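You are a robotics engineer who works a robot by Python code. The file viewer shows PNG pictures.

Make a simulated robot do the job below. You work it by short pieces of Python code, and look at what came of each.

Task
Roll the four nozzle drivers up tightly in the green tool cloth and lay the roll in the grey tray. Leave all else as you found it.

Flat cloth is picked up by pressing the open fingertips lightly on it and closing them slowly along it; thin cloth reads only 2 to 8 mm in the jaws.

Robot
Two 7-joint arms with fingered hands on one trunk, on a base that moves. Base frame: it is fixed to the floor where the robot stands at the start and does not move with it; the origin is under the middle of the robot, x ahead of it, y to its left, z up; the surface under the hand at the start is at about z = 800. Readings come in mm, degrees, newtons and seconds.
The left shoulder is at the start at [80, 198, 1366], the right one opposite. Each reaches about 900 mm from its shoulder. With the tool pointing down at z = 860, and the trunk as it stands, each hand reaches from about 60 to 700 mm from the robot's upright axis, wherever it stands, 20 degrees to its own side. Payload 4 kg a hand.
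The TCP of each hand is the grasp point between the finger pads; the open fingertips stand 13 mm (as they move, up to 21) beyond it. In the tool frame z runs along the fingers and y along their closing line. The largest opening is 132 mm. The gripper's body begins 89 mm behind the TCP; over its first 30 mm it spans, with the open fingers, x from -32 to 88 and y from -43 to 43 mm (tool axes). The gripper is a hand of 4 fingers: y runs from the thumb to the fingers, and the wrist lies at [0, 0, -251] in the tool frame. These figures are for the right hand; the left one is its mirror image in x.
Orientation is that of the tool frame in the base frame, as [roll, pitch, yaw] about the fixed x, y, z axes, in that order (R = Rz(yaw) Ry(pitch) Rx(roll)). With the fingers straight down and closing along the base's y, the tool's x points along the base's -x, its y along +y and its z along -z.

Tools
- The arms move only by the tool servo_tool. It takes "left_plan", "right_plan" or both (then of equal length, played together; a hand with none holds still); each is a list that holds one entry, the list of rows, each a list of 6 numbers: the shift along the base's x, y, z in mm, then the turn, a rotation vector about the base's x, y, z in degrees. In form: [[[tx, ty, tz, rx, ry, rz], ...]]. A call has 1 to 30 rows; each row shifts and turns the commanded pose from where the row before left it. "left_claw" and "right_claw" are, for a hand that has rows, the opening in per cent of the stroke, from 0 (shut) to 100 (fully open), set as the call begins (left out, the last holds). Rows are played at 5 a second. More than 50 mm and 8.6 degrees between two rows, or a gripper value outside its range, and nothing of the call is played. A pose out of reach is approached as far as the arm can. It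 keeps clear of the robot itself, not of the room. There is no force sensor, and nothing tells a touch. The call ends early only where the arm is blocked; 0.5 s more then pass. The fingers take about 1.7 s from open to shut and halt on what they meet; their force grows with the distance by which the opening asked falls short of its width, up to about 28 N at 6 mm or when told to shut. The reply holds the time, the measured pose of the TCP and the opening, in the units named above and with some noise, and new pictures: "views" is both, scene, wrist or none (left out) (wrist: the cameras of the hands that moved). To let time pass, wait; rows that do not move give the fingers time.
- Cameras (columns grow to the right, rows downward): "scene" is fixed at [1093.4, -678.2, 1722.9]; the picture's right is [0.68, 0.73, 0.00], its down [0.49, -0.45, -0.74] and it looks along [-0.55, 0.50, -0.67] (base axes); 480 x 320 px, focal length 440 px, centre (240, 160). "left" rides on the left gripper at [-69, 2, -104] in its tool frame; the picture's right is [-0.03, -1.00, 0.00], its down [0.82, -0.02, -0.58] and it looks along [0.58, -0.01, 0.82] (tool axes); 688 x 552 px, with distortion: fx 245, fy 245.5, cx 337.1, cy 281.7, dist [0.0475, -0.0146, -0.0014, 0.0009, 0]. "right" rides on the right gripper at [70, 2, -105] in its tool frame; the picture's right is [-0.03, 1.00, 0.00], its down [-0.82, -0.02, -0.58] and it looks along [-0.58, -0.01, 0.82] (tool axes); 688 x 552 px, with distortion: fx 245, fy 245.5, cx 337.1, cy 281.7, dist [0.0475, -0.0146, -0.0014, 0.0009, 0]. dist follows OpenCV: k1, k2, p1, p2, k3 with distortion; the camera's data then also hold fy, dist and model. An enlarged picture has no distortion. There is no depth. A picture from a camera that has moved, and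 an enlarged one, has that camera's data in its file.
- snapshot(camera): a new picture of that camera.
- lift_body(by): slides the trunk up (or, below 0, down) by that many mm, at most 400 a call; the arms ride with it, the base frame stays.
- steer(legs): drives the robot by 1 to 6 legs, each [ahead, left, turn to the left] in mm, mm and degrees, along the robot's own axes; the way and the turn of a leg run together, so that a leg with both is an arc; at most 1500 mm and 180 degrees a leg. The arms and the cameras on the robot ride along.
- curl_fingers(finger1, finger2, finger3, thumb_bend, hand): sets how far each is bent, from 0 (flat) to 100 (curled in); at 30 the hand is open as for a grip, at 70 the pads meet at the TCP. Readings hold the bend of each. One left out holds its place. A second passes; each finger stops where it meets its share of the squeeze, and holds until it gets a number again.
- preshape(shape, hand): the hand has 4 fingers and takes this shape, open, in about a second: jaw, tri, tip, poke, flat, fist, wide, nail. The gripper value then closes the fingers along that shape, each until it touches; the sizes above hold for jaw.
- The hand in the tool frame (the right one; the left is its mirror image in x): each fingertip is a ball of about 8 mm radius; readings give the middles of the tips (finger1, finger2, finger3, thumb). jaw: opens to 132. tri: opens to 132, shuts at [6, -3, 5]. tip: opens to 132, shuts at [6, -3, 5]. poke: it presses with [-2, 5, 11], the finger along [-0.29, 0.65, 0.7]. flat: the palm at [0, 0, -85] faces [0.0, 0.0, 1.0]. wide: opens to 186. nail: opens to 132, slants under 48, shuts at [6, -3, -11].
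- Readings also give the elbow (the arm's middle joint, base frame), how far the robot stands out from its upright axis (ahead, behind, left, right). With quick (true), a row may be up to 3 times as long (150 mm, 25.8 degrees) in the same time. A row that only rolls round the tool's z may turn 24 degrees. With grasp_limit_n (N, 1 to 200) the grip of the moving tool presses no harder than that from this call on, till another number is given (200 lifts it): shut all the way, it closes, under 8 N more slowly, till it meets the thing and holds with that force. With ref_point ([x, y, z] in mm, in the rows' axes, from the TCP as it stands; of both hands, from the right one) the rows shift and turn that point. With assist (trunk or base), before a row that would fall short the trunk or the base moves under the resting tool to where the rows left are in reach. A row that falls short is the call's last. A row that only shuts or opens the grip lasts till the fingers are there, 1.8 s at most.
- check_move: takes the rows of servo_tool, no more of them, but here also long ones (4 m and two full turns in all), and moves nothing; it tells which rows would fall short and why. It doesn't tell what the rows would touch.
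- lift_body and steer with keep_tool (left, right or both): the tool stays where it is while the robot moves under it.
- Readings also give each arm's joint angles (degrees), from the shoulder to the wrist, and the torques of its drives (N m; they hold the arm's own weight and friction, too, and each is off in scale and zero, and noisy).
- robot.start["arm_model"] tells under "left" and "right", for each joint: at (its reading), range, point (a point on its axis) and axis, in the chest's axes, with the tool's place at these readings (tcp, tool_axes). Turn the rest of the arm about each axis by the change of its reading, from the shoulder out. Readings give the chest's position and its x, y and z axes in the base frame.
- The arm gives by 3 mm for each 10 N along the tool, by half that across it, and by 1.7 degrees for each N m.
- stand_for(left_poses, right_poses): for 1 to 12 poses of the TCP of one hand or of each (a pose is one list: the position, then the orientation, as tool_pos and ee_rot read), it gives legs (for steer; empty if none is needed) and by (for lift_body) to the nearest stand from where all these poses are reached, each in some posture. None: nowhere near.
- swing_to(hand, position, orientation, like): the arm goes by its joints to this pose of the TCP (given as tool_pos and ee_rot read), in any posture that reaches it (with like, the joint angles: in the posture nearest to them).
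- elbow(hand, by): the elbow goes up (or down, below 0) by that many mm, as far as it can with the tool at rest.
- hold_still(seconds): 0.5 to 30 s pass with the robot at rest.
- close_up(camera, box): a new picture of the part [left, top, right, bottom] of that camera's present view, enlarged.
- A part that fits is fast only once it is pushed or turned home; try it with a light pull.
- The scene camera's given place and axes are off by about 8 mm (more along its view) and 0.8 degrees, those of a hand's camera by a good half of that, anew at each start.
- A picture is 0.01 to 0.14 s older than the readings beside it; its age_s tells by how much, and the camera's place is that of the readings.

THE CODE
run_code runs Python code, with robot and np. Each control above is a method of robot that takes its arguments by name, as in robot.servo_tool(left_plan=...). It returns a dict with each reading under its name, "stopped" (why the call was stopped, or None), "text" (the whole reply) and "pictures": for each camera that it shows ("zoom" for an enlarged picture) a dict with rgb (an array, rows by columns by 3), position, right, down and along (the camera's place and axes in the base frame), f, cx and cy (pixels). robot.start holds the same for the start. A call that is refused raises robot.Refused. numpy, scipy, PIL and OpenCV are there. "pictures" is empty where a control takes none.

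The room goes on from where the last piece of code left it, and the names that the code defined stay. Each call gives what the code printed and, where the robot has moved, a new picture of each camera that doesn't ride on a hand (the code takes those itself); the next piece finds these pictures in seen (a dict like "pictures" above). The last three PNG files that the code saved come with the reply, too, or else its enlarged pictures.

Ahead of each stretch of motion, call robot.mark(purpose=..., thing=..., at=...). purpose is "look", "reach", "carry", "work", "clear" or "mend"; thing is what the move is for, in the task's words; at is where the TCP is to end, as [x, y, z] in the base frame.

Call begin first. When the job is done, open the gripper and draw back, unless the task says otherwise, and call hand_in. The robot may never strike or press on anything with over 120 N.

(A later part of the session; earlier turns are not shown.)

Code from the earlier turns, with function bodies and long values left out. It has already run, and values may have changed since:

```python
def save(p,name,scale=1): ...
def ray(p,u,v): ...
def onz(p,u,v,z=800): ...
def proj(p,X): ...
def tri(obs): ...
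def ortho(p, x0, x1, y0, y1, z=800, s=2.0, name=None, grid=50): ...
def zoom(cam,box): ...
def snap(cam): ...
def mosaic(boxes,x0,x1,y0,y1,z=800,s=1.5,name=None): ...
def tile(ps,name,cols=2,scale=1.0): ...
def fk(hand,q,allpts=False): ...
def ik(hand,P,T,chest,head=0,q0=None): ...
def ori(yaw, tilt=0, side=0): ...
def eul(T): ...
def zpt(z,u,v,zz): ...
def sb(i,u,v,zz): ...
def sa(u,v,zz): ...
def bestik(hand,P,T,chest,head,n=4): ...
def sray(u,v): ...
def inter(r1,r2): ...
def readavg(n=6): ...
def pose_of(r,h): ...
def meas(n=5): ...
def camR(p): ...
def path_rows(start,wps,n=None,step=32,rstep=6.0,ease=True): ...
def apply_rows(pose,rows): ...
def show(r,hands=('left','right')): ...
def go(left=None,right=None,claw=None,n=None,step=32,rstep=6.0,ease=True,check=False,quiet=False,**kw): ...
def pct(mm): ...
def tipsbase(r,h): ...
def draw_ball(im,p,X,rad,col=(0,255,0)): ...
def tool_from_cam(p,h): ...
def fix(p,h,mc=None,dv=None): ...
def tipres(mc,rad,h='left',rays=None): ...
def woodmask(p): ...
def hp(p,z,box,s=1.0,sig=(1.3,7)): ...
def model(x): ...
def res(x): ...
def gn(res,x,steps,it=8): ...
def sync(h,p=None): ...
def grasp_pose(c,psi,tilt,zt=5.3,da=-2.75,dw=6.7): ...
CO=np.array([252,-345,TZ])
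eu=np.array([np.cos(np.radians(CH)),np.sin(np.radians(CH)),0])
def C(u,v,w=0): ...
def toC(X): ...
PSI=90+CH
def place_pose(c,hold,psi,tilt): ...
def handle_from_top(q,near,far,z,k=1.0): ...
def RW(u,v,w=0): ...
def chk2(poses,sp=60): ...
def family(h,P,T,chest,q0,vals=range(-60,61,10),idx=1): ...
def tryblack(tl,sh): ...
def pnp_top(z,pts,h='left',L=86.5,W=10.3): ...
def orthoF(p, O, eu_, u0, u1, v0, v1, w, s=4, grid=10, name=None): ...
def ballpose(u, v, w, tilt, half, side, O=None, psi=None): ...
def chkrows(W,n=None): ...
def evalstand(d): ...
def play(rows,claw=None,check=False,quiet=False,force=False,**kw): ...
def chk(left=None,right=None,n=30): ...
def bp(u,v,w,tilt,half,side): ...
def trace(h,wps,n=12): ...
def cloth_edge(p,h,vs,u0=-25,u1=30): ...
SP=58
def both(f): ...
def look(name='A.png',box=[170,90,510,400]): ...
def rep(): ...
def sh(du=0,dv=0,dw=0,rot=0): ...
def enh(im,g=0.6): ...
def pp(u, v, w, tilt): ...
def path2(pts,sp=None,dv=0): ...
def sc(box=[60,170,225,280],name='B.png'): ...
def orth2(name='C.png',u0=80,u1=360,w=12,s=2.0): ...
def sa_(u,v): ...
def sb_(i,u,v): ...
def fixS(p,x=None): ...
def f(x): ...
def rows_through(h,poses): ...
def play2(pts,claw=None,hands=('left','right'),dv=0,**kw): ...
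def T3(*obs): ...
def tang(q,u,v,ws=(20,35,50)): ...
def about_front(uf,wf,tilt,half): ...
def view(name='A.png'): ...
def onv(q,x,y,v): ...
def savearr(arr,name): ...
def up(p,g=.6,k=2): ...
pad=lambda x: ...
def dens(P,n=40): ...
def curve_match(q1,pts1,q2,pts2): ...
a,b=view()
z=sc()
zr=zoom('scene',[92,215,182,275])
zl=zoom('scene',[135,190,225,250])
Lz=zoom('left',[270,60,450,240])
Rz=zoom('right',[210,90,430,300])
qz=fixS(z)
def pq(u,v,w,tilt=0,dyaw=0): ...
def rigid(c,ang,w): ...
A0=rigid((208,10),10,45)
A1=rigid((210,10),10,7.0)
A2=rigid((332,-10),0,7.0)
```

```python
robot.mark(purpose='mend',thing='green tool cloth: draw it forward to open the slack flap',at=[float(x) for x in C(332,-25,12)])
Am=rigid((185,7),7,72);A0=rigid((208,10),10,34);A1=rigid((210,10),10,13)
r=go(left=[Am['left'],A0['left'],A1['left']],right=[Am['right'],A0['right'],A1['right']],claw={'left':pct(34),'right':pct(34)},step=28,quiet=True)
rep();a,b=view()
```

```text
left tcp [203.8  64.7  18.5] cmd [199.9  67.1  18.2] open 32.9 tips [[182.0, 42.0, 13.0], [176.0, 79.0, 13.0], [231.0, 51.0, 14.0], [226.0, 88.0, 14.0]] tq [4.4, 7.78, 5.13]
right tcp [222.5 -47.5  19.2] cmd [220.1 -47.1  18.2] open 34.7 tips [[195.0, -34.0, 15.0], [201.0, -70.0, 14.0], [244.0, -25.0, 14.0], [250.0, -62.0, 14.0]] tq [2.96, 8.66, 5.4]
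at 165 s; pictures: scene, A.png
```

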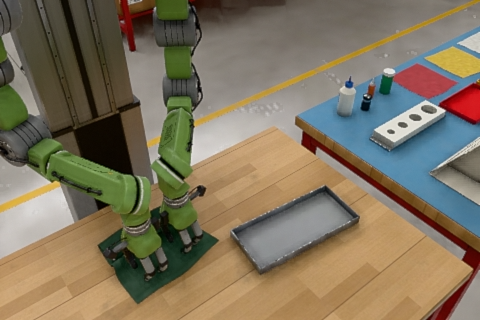

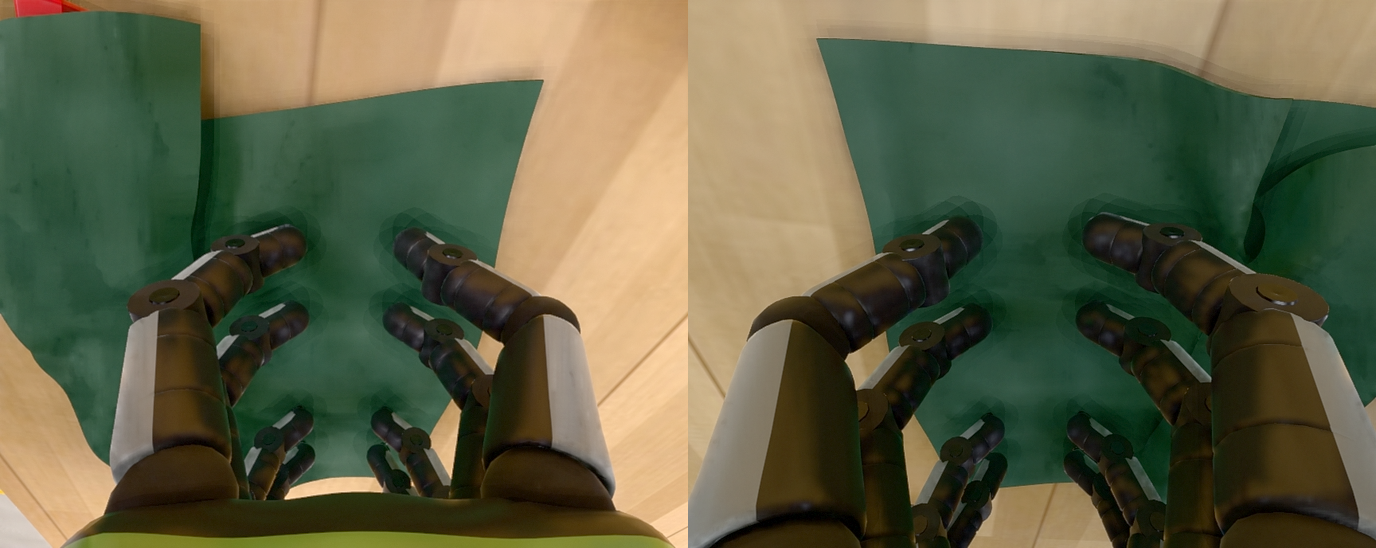

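```python
A1=rigid((210,10),10,6.8);A2=rigid((332,-25),0,6.8)
r=go(left=[A1['left']],right=[A1['right']],n=2,quiet=True)
rep()
r=go(left=[A2['left']],right=[A2['right']],step=18,quiet=True)
rep();a,b=view();z=sc([75,170,270,300])
```

```text
left tcp [200.6  65.7  13.9] cmd [199.9  67.1  12. ] open 33.3 tips [[173.0, 80.0, 8.0], [179.0, 44.0, 9.0], [223.0, 89.0, 9.0], [228.0, 53.0, 9.0]] tq [3.37, 6.68, 4.16]
right tcp [222.2 -46.6  14.8] cmd [220.1 -47.1  12. ] open 34.8 tips [[194.0, -33.0, 11.0], [201.0, -69.0, 10.0], [244.0, -24.0, 9.0], [250.0, -61.0, 9.0]] tq [1.7, 7.66, 4.62]
left tcp [334.7  31.6  14.4] cmd [332.  33.  12.] open 33.3 tips [[309.0, 14.0, 10.0], [311.0, 50.0, 10.0], [360.0, 14.0, 9.0], [360.0, 51.0, 9.0]] tq [9.13, 9.02, 4.51]
right tcp [333.7 -83.4  14.1] cmd [332. -83.  12.] open 34.7 tips [[309.0, -102.0, 9.0], [309.0, -65.0, 10.0], [359.0, -102.0, 9.0], [359.0, -65.0, 9.0]] tq [7.55, 9.91, 5.01]
at 169 s; pictures: scene, A.png, B.png
```

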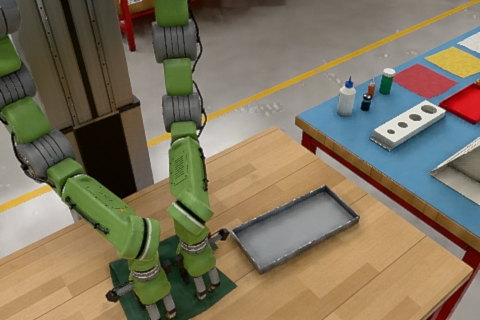

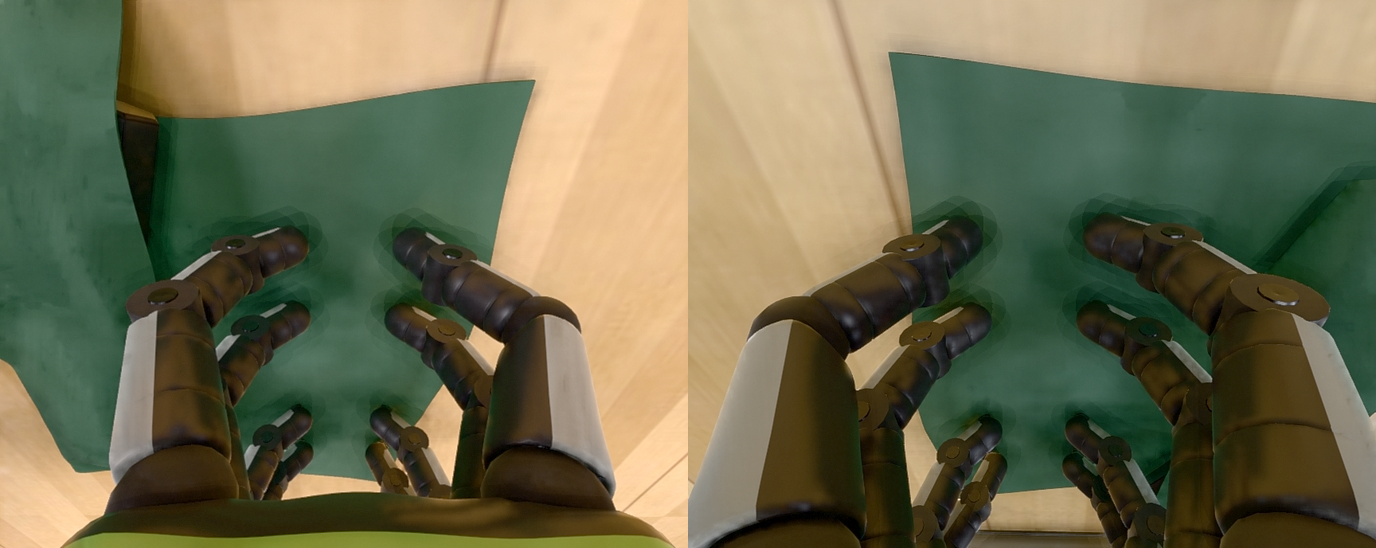

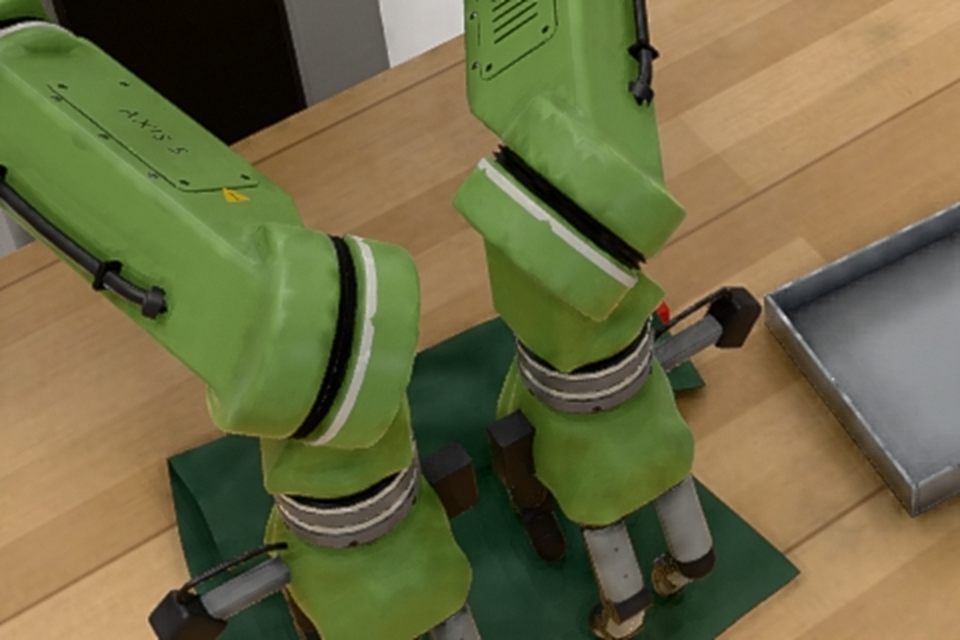

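```python
L,R=orth2(u0=140,u1=430,w=8,s=2.15)
Lz=zoom('left',[80,40,320,280]); Rz=zoom('right',[380,100,660,380])
savearr(np.hstack([enh(Lz['rgb'],.6),enh(Rz['rgb'],.6)]),'A.png')
z=sc([90,215,240,315])
```

```text
at 169 s; pictures: C.png, A.png, B.png
```

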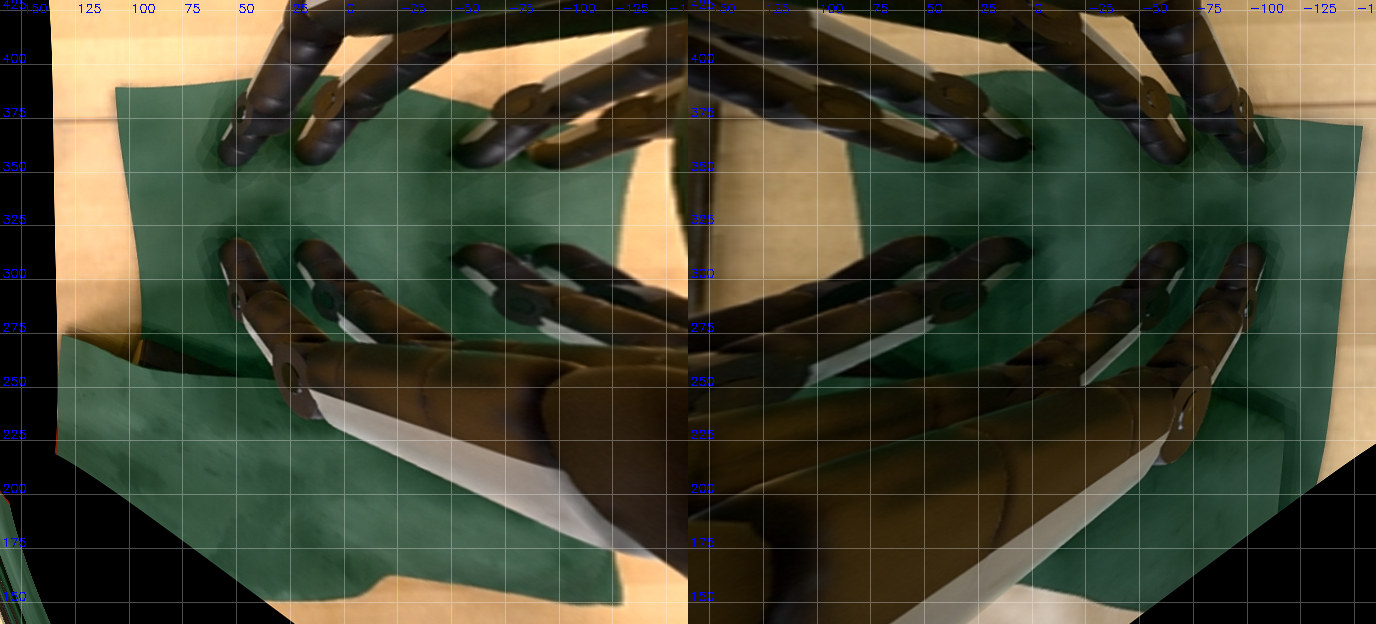

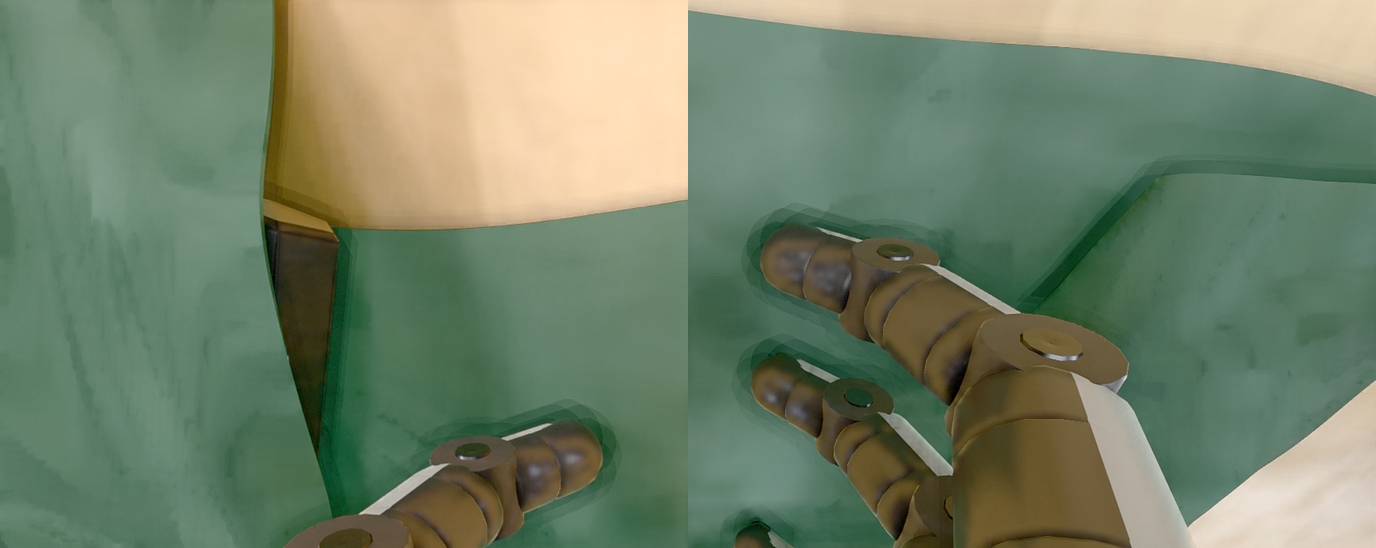

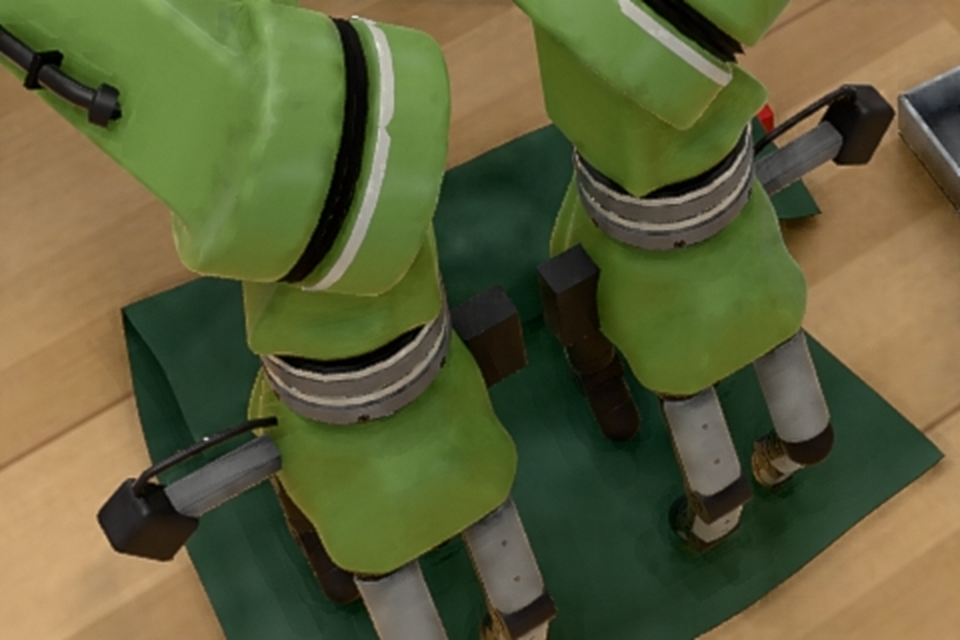

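```python
zl=zoom('scene',[190,220,235,250]);ql=fixS(zl)
Lz=zoom('left',[60,0,260,200]);qL=fix(Lz,'left')
savearr(np.hstack([np.pad(up(zl,.6,1),((0,228),(0,0),(0,0))),enh(Lz['rgb'],.6)]),'A.png')
savearr(enh(L['rgb'],.7),'B.png')
```

```text
at 169 s; pictures: A.png, B.png
```

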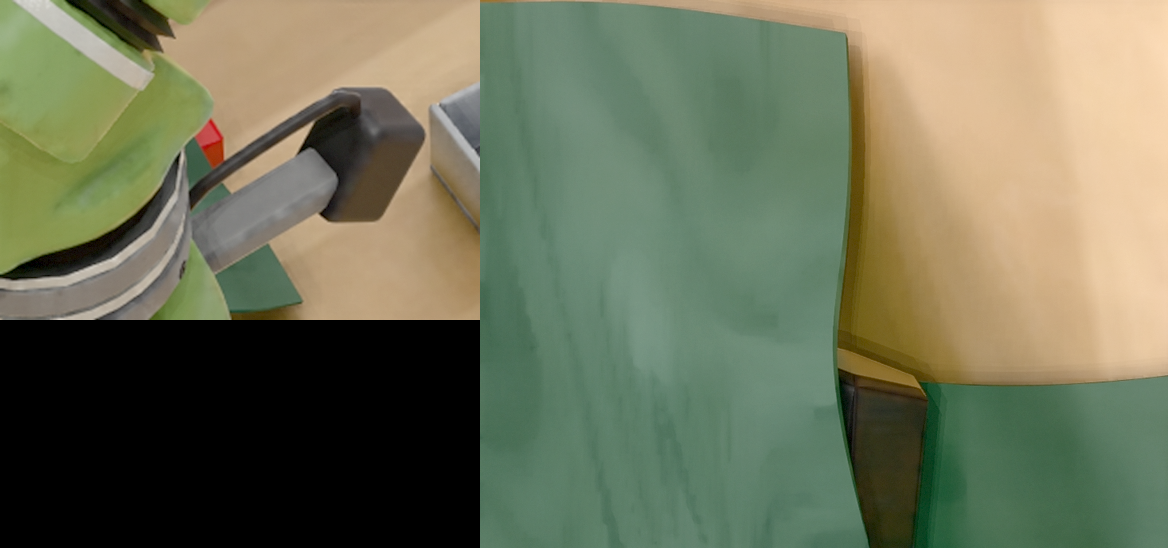

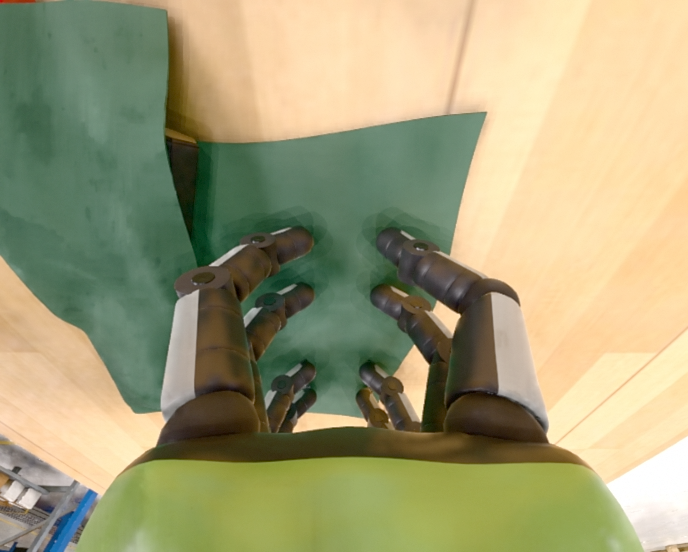

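```python
print('corner',T3((ql,302,302),(qL,846-480,34)))
print('corner L',tang(qL,846-480,34,ws=(5,12,20,28)),'S',tang(ql,302,302,ws=(5,12,20,28)))
print('red',tang(ql,212,120,ws=(12,20)),tang(ql,222,140,ws=(12,20)),tang(ql,222,162,ws=(2,12)))
print('edge at black',tang(qL,836-480,350,ws=(12,20,26)),'black butt',tang(qL,925-480,395,ws=(3,12)),tang(qL,858-480,385,ws=(12,21)))
```

```text
corner (array([270.2, 132.5,  -0.3]), np.float64(0.7))
corner L [[273.0, 132.0], [277.0, 131.0], [280.0, 129.0], [284.0, 127.0]] S [[273.0, 130.0], [278.0, 127.0], [283.0, 124.0], [288.0, 121.0]]
red [[218.0, 141.0], [223.0, 137.0]] [[225.0, 139.0], [230.0, 136.0]] [[223.0, 140.0], [230.0, 135.0]]
edge at black [[264.0, 99.0], [268.0, 99.0], [272.0, 100.0]] black butt [[270.0, 92.0], [275.0, 93.0]] [[265.0, 94.0], [270.0, 95.0]]
at 169 s; pictures: none, as the robot has not moved
```

```python
def af(uf,v,wf,tilt,half=23,dyaw=0):
    u,w,t=about_front(uf,wf,tilt,half);return pq(u,v,w,t,dyaw)
W=[pq(331,42,32,4),af(300,112,48,24),af(263,133,26,34)]
print(chk(W+[af(262,133,7.5,34),af(301,133,7.5,0),pq(265,133,60,0),pq(215,128,90,-10),pq(160,123,80,-20),pq(105,118,14,-20)],None))
robot.mark(purpose='mend',thing='green tool cloth: take the flap corner and open the flap',at=[float(x) for x in C(278,133,13)])
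r=go(left=W,claw={'left':pct(30)},step=26,quiet=True)
rep();a,b=view()
```

```text
every row is in reach
None
left tcp [248.9 129.9  45.3] cmd [246.8 133.   43.2] open 30.1 tips [[227.0, 112.0, 54.0], [227.0, 148.0, 54.0], [263.0, 112.0, 30.0], [265.0, 150.0, 29.0]] tq [11.14, 10.97, 5.18]
right tcp [334.1 -83.3  14.1] cmd [332. -83.  12.] open 35.1 tips [[309.0, -102.0, 9.0], [309.0, -65.0, 10.0], [359.0, -102.0, 9.0], [359.0, -65.0, 9.0]] tq [7.65, 10.44, 5.31]
at 171 s; pictures: scene, A.png
```

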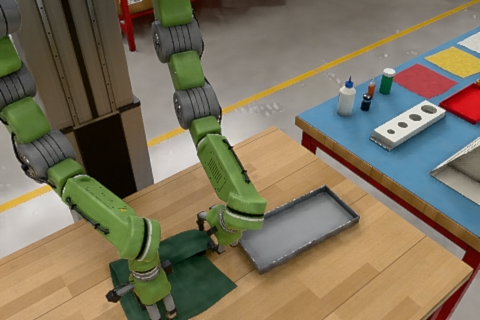

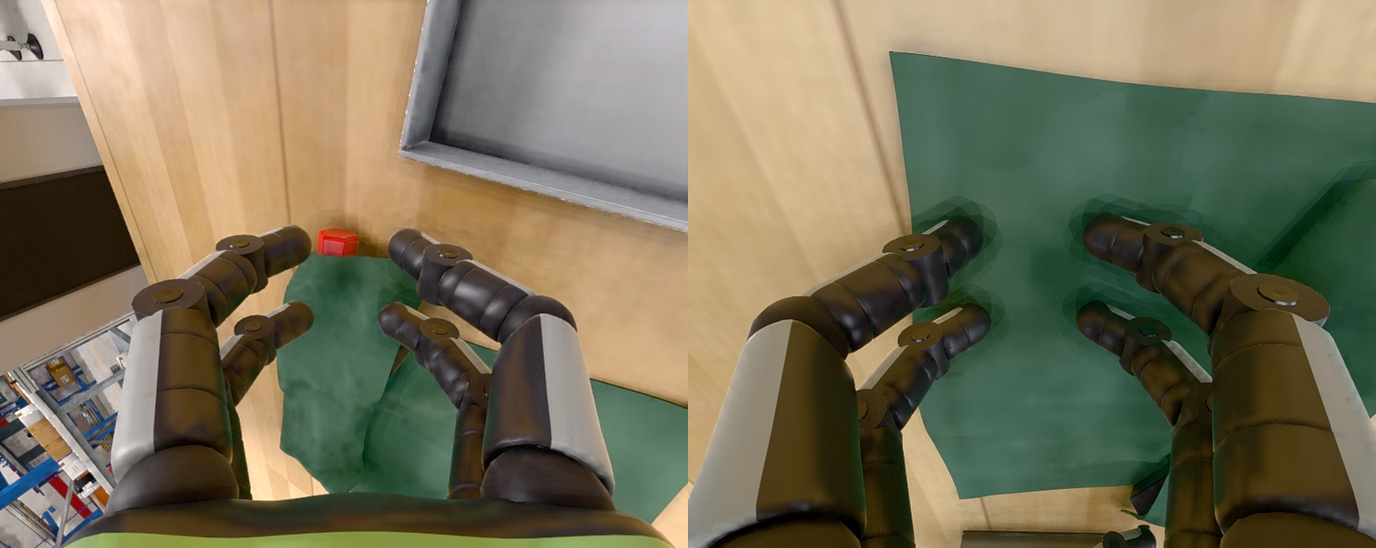

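```python
Lz=zoom('left',[280,170,440,340]);qL=fix(Lz,'left')
tile([orthoF(qL,CO,eu,190,320,60,190,5,s=4.2,grid=10),enh(Lz['rgb'],.6)],'A.png')
Rz=zoom('right',[120,380,300,520]);qR=fix(Rz,'right');savearr(enh(Rz['rgb'],.6),'B.png')
```

```text
at 171 s; pictures: A.png, B.png
```

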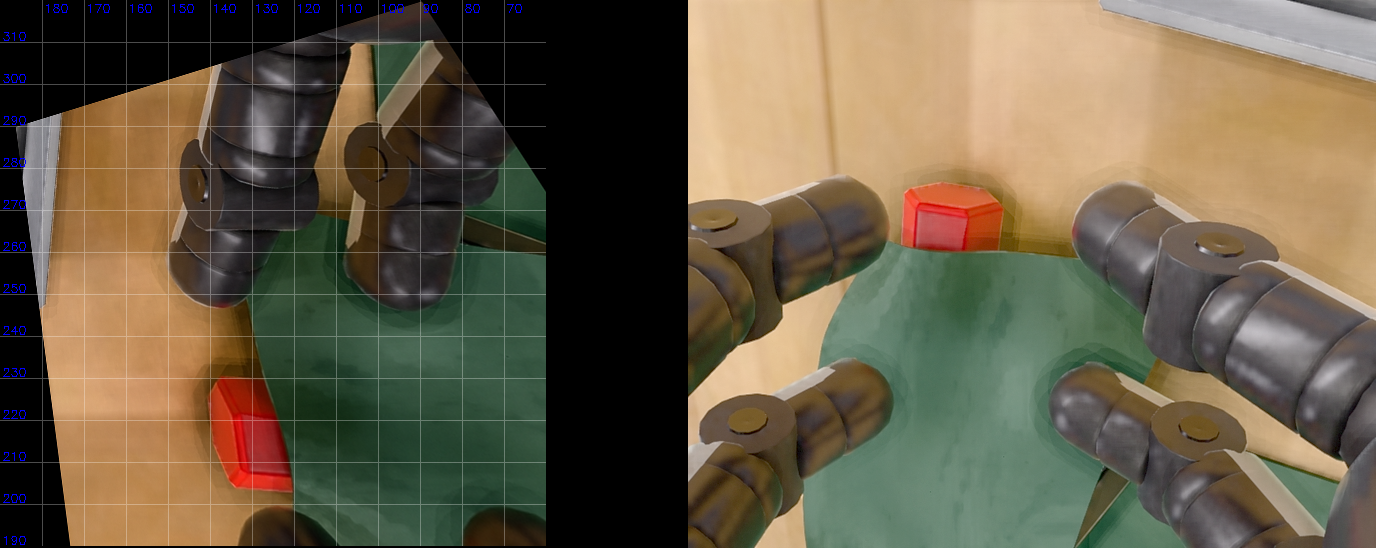

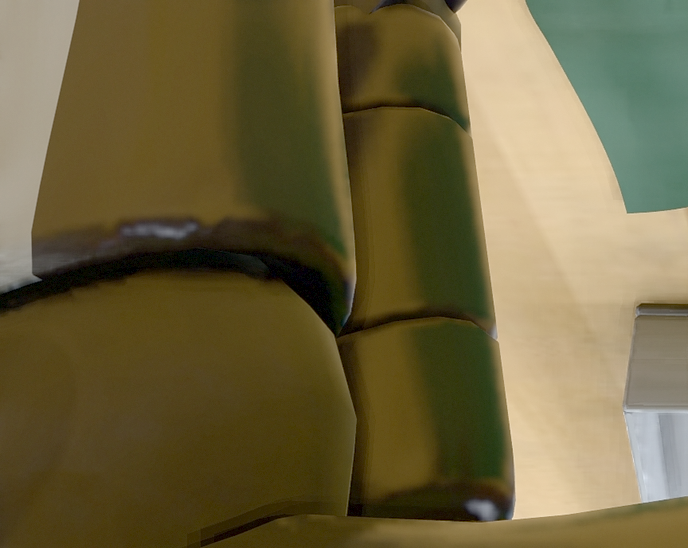

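```python
pts=[af(261,135,17,34),af(260,135,8.5,34),af(261,135,7.2,34),af(267,135,7.2,32),af(277,135,7.2,27),af(287,135,7.2,20),af(295,135,7.2,13),af(299,135,7.2,6),af(301,135,7.2,0)]
r=play({'left':rows_through('left',pts)},quiet=True)
rep()
Lz=zoom('left',[200,120,480,400]);qL=fix(Lz,'left')
tile([orthoF(qL,CO,eu,190,340,50,190,3,s=3.6,grid=10),enh(Lz['rgb'],.6)],'A.png')
```

```text
left tcp [280.7 133.1  14.5] cmd [278.  135.   12.4] open 30.4 tips [[259.0, 115.0, 9.0], [257.0, 151.0, 9.0], [301.0, 115.0, 10.0], [305.0, 151.0, 9.0]] tq [4.48, 6.52, 3.1]
right tcp [334.2 -83.4  14.1] cmd [332. -83.  12.] open 34.9 tips [[309.0, -102.0, 9.0], [309.0, -65.0, 10.0], [359.0, -102.0, 9.0], [359.0, -65.0, 9.0]] tq [7.38, 10.46, 5.19]
at 174 s; pictures: scene, A.png
```

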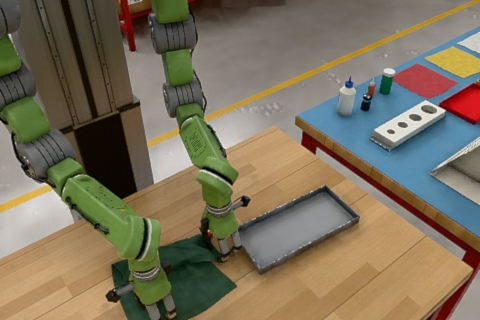

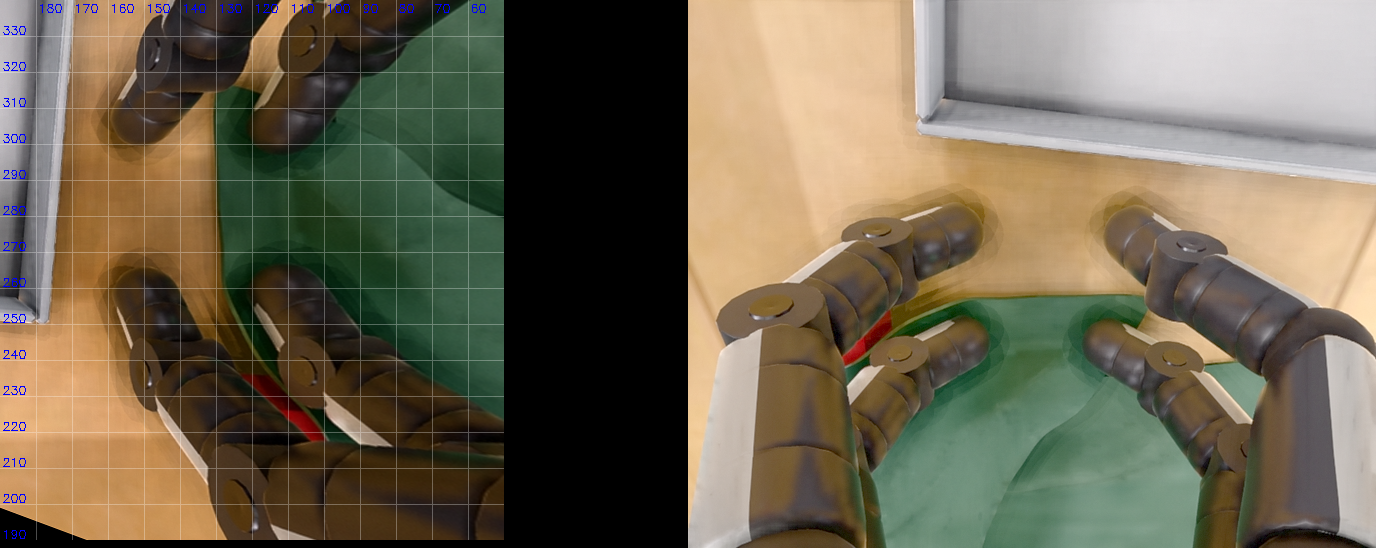

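```python
r=play({'left':[sh(-7),sh(-5),sh(0),sh(0)]},claw={'left':0},quiet=True,grasp_limit_n=15)
rep()
r=play({'left':rows_through('left',[pq(265,135,13),pq(262,134,26),pq(256,132,42),pq(248,131,54)])},quiet=True)
rep();a,b=view();z=sc([90,195,255,305])
```

```text
left tcp [269.8 133.5  14.7] cmd [266.  135.   12.4] open 1.0 tips [[262.0, 115.0, 10.0], [263.0, 152.0, 9.0], [281.0, 116.0, 9.0], [278.0, 151.0, 10.0]] tq [5.01, 7.05, 3.96]
right tcp [333.5 -83.6  14. ] cmd [332. -83.  12.] open 35.3 tips [[309.0, -102.0, 9.0], [308.0, -65.0, 10.0], [358.0, -103.0, 9.0], [358.0, -66.0, 9.0]] tq [8.22, 9.79, 4.61]
left tcp [249.5 129.5  57.3] cmd [248.  131.   59.2] open 0.0 tips [[243.0, 148.0, 50.0], [246.0, 112.0, 51.0], [255.0, 147.0, 51.0], [256.0, 111.0, 51.0]] tq [5.49, 8.18, 5.53]
right tcp [333.8 -83.6  14.4] cmd [332. -83.  12.] open 34.6 tips [[309.0, -102.0, 9.0], [309.0, -65.0, 10.0], [359.0, -102.0, 9.0], [359.0, -65.0, 9.0]] tq [7.21, 9.57, 4.89]
at 179 s; pictures: scene, A.png, B.png
```

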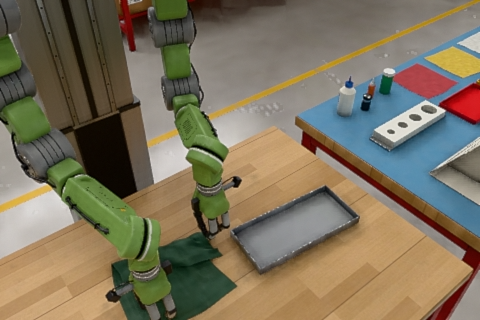

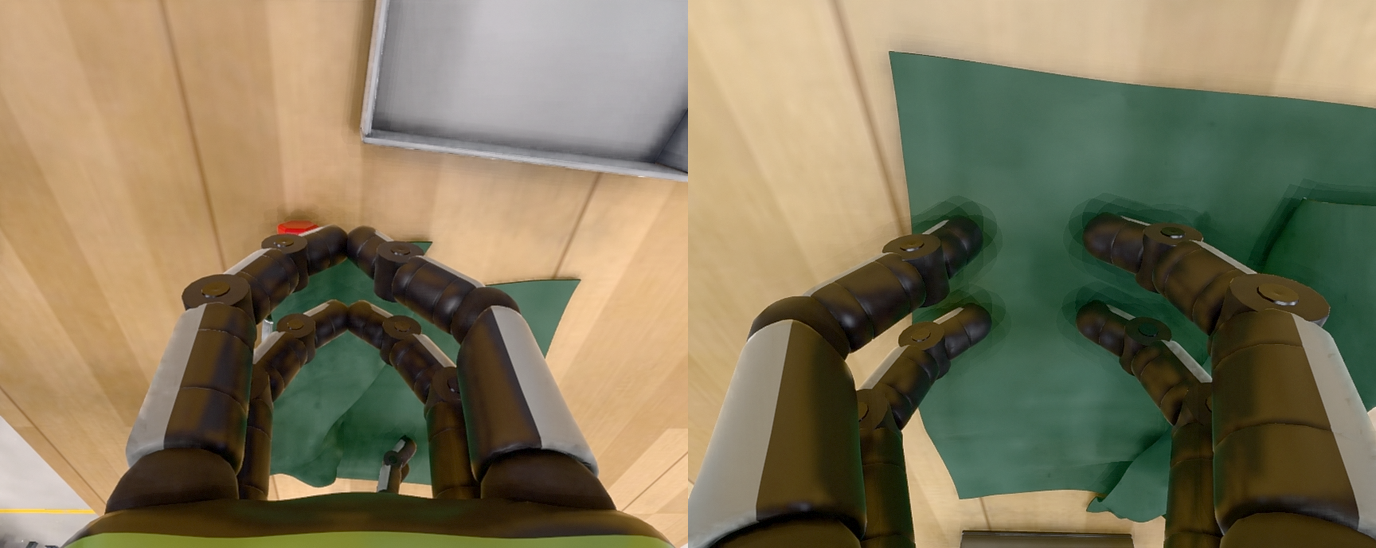

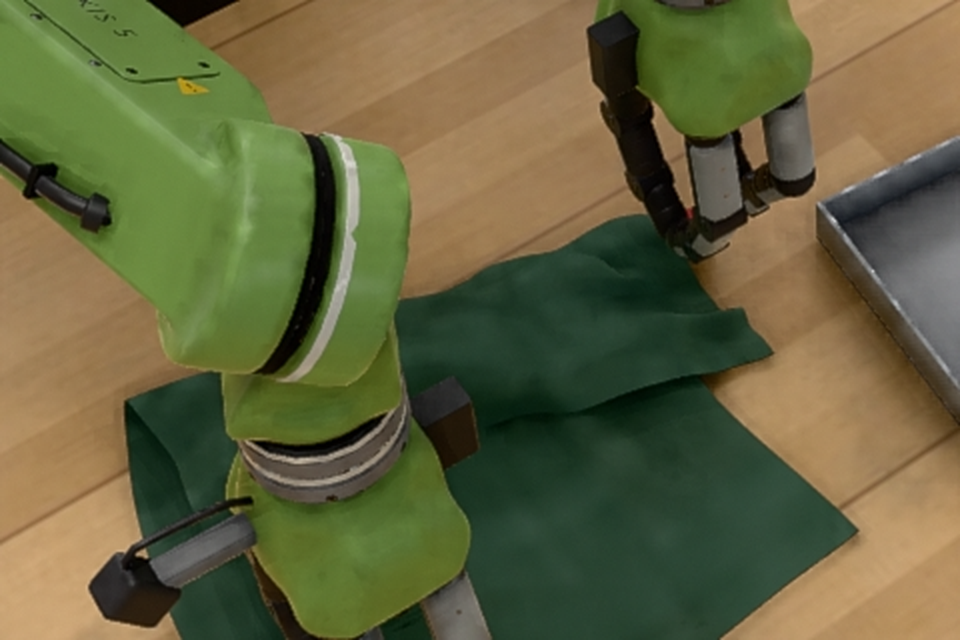

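```python
Lz=zoom('left',[230,150,470,400]);qL=fix(Lz,'left')
zl=zoom('scene',[175,220,235,270]);ql=fixS(zl)
tile([orthoF(qL,CO,eu,170,350,0,180,3,s=3,grid=10),orthoF(ql,CO,eu,170,350,0,180,3,s=3,grid=10)],'A.png')
savearr(up(zl,.5,2),'B.png')
```

```text
at 181 s; pictures: A.png, B.png
```

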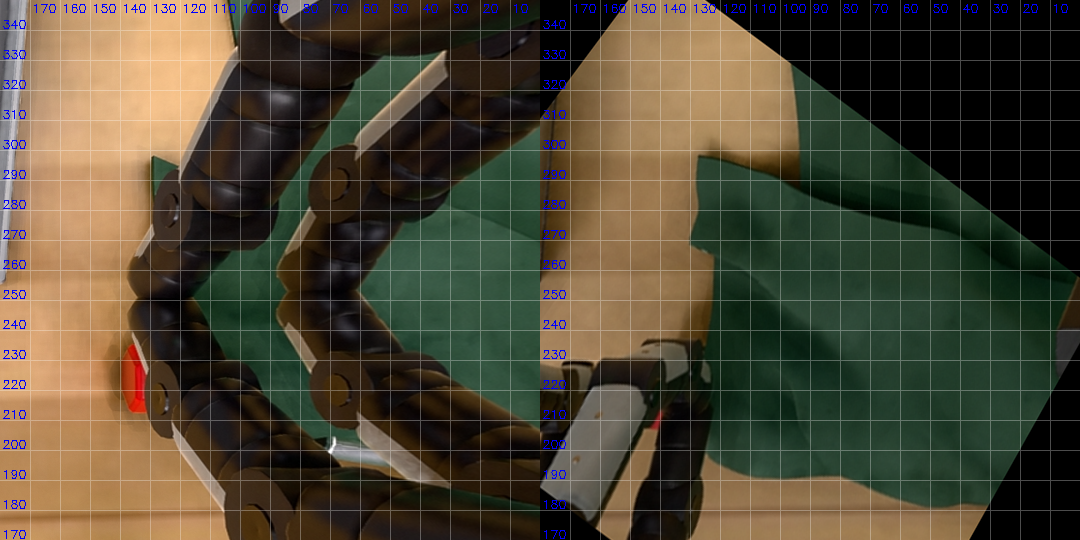

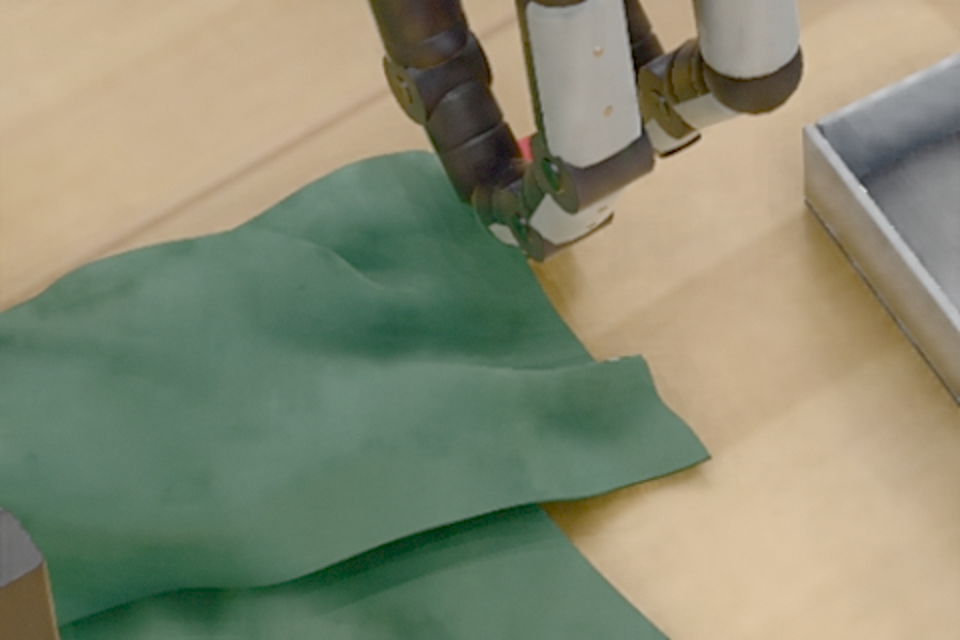

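```python
r=play({'left':rows_through('left',[pq(256,132,50),pq(266,133,36),pq(270,133,22),pq(270,133,12),pq(270,133,7.0)])},claw={'left':pct(27)},quiet=True)
rep()
Lz=zoom('left',[200,120,480,400]);qL=fix(Lz,'left')
tile([orthoF(qL,CO,eu,190,340,50,190,3,s=3.6,grid=10),enh(Lz['rgb'],.6)],'A.png')
```

```text
left tcp [271.9 132.7  13.8] cmd [270.  133.   12.2] open 26.4 tips [[251.0, 115.0, 10.0], [251.0, 150.0, 8.0], [291.0, 115.0, 8.0], [293.0, 151.0, 9.0]] tq [4.91, 6.7, 4.05]
right tcp [333.5 -83.5  14.4] cmd [332. -83.  12.] open 34.3 tips [[309.0, -102.0, 9.0], [308.0, -65.0, 10.0], [358.0, -102.0, 9.0], [358.0, -65.0, 9.0]] tq [7.76, 9.32, 4.6]
at 185 s; pictures: scene, A.png
```

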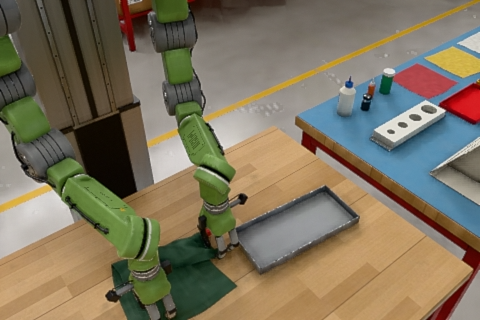

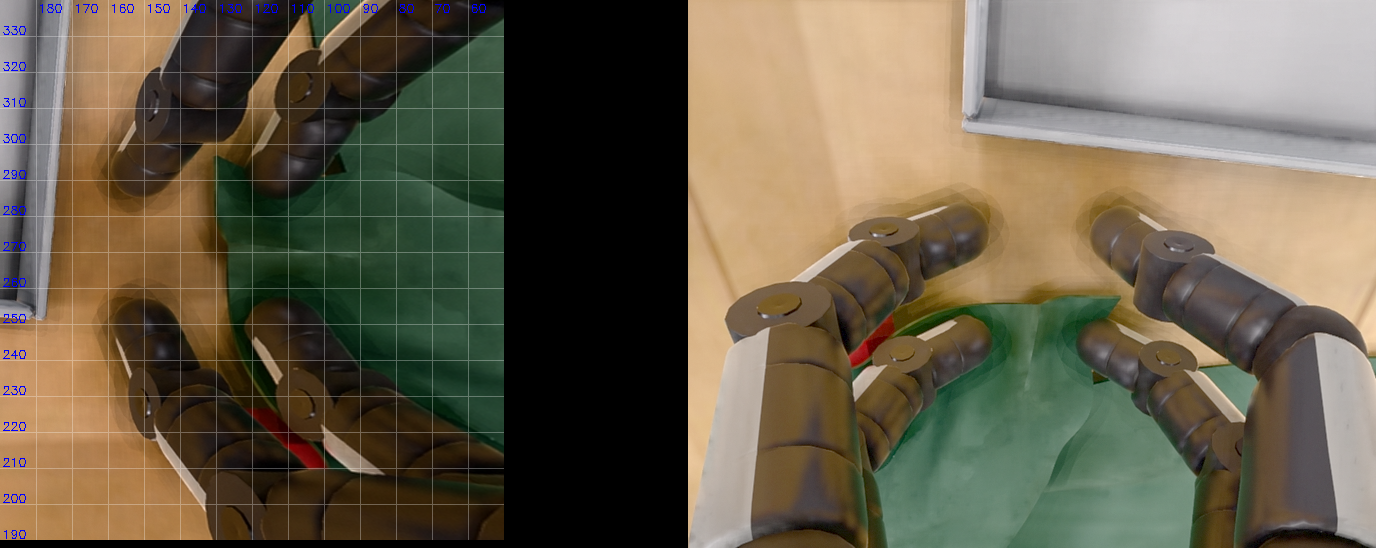

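```python
r=play({'left':[sh(-5),sh(-4),sh(0),sh(0)]},claw={'left':0},quiet=True,grasp_limit_n=12)
rep()
Lz=zoom('left',[260,190,420,350]);zl=zoom('scene',[180,220,240,270])
savearr(np.hstack([enh(Lz['rgb'],.55),np.pad(up(zl,.5,1),((0,228),(0,0),(0,0)))]),'A.png')
```

```text
left tcp [264.8 132.8  16.5] cmd [261.  133.   12.2] open 0.0 tips [[255.0, 115.0, 11.0], [258.0, 150.0, 9.0], [272.0, 115.0, 11.0], [272.0, 150.0, 9.0]] tq [3.82, 6.58, 3.37]
right tcp [333.4 -83.6  14.2] cmd [332. -83.  12.] open 34.5 tips [[309.0, -102.0, 9.0], [308.0, -65.0, 10.0], [358.0, -103.0, 9.0], [358.0, -66.0, 9.0]] tq [7.59, 9.61, 4.65]
at 187 s; pictures: scene, A.png
```

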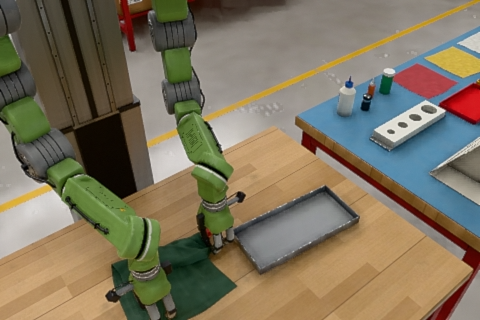

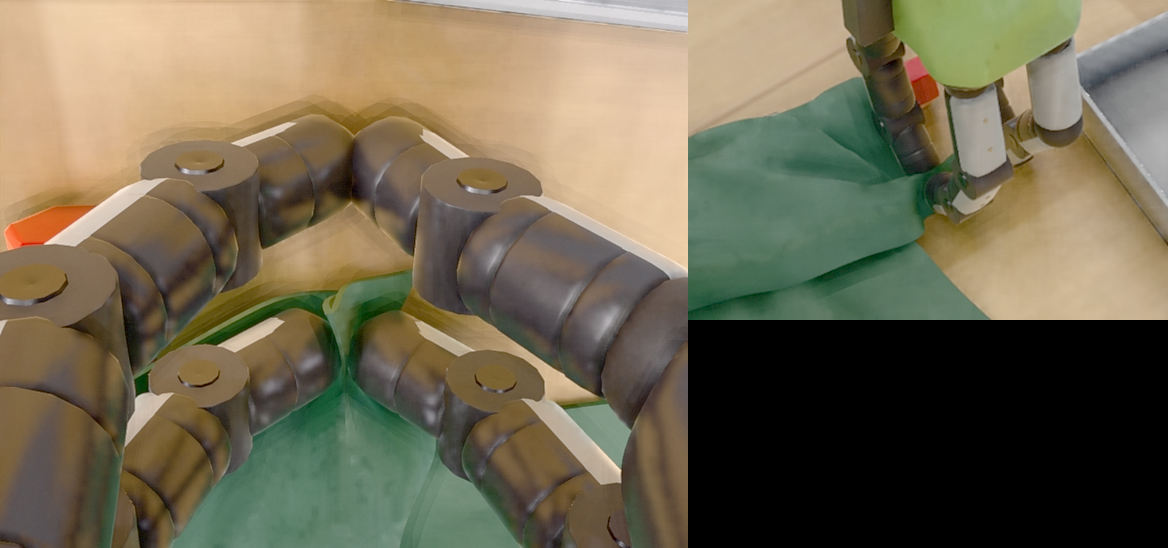

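```python
r=play({'left':rows_through('left',[pq(261,133,11),pq(260,132,16),pq(258,131,23),pq(255,130,31),pq(251,129,38)])},quiet=True)
rep()
Lz=zoom('left',[240,170,440,370]);zl=zoom('scene',[170,210,245,270])
savearr(np.hstack([enh(Lz['rgb'],.55),np.pad(up(zl,.5,1),((0,228),(0,0),(0,0)))]),'A.png')
```

```text
left tcp [254.2 127.1  43.2] cmd [251.  129.   43.2] open 0.0 tips [[246.0, 109.0, 38.0], [248.0, 144.0, 36.0], [261.0, 108.0, 37.0], [258.0, 145.0, 37.0]] tq [5.78, 8.77, 5.45]
right tcp [333.7 -83.6  14.1] cmd [332. -83.  12.] open 34.6 tips [[309.0, -102.0, 9.0], [309.0, -65.0, 10.0], [359.0, -103.0, 9.0], [358.0, -66.0, 9.0]] tq [7.49, 9.47, 4.86]
at 192 s; pictures: scene, A.png
```

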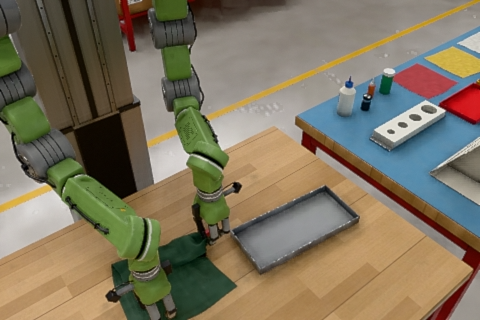

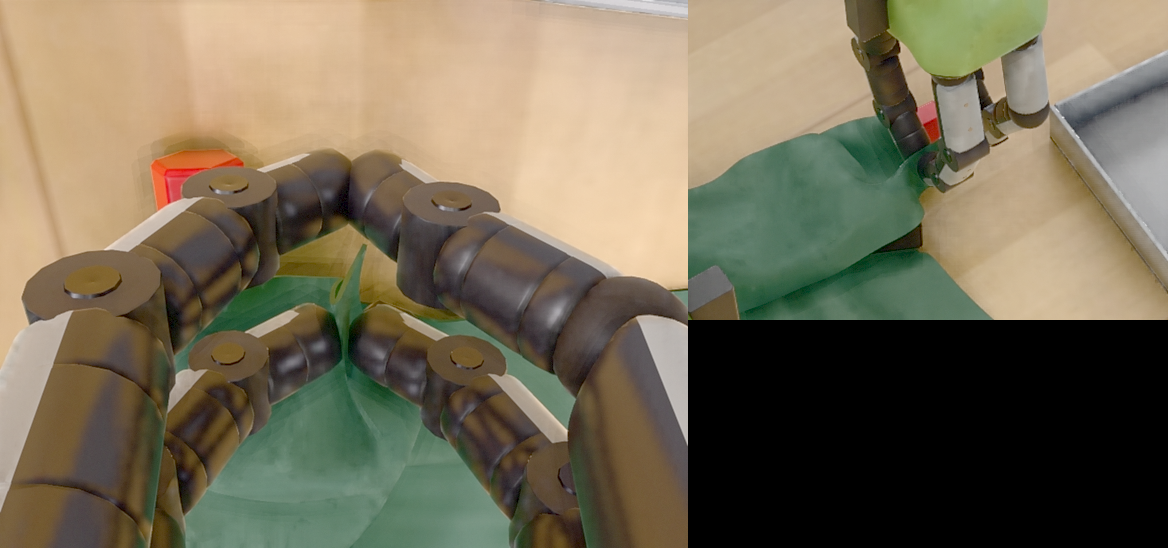

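```python
robot.mark(purpose='mend',thing='green tool cloth: open the flap',at=[float(x) for x in C(110,115,45)])
r=go(left=[pq(238,124,70,0),pq(208,120,98,-4),pq(172,117,102,-8),pq(138,115,82,-12),pq(114,115,52,-15)],step=17,quiet=True)
rep();a,b=view();z=sc([85,185,250,295])
```

```text
left tcp [115.7 113.7  56. ] cmd [112.7 115.   57. ] open 0.0 tips [[109.0, 96.0, 49.0], [111.0, 131.0, 47.0], [124.0, 95.0, 52.0], [121.0, 131.0, 51.0]] tq [-2.28, 5.31, 5.8]
right tcp [333.5 -83.4  13.9] cmd [332. -83.  12.] open 35.4 tips [[309.0, -102.0, 8.0], [309.0, -65.0, 10.0], [358.0, -102.0, 9.0], [358.0, -66.0, 9.0]] tq [8.24, 10.29, 4.57]
at 197 s; pictures: scene, A.png, B.png
```

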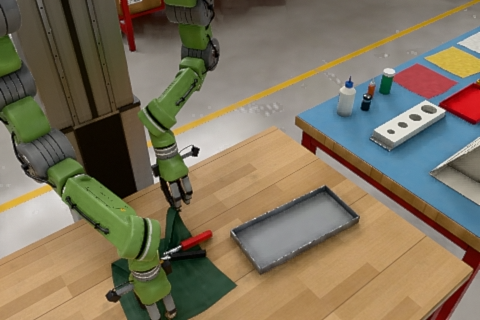

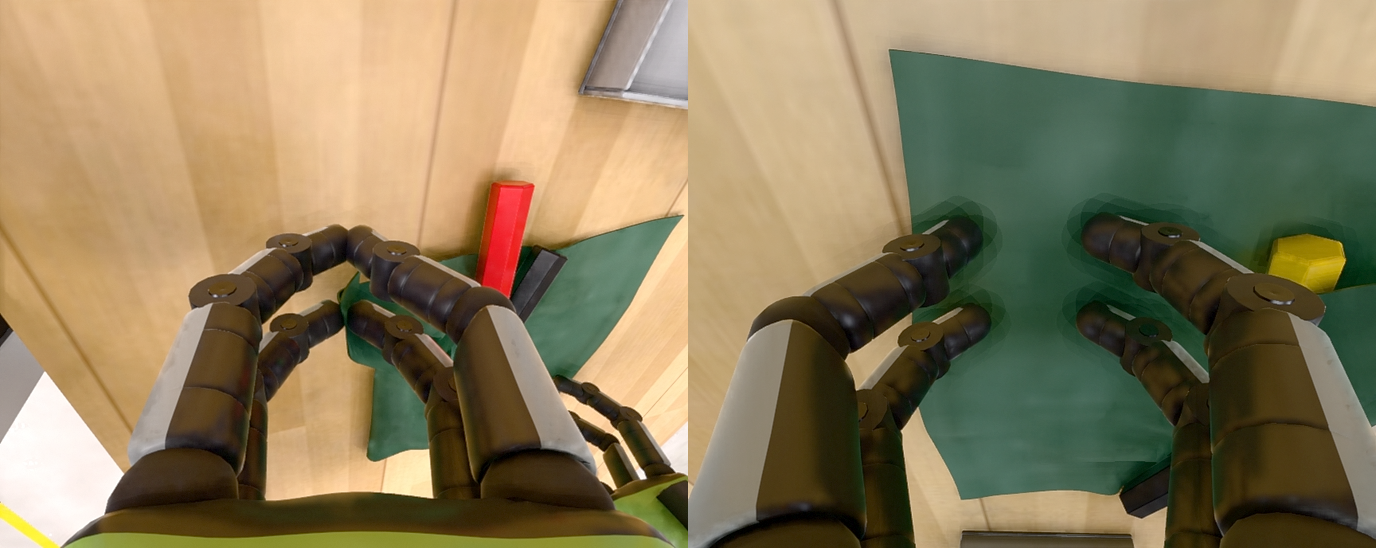

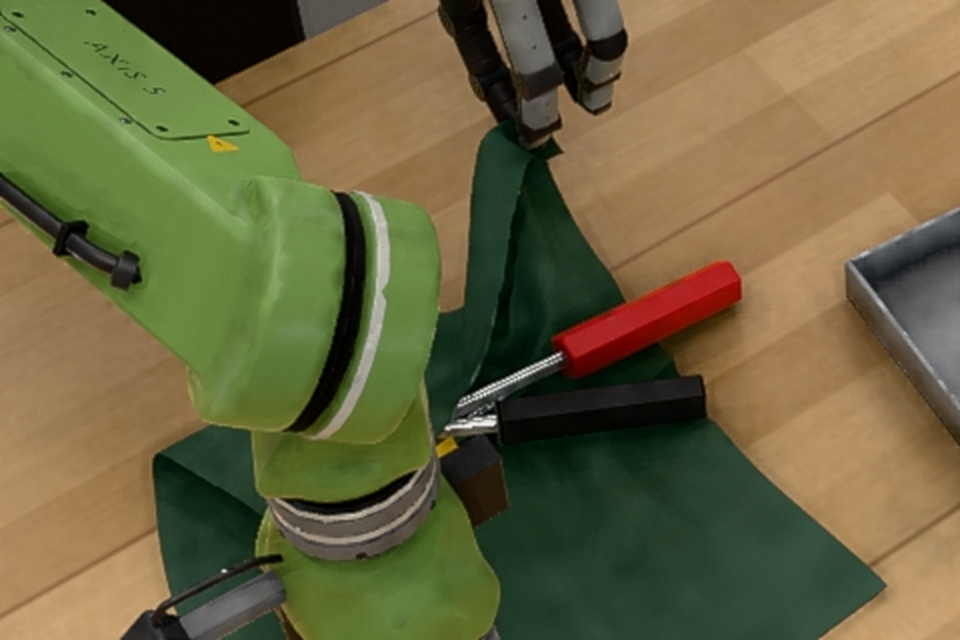

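```python
zl=zoom('scene',[150,225,200,270]);Rz=zoom('right',[330,130,688,480]);Lz=zoom('left',[320,150,560,430])
savearr(up(zl,.55,2),'A.png')
savearr(np.hstack([enh(Lz['rgb'],.55),enh(Rz['rgb'],.55)]),'B.png')
```

```text
at 200 s; pictures: A.png, B.png
```

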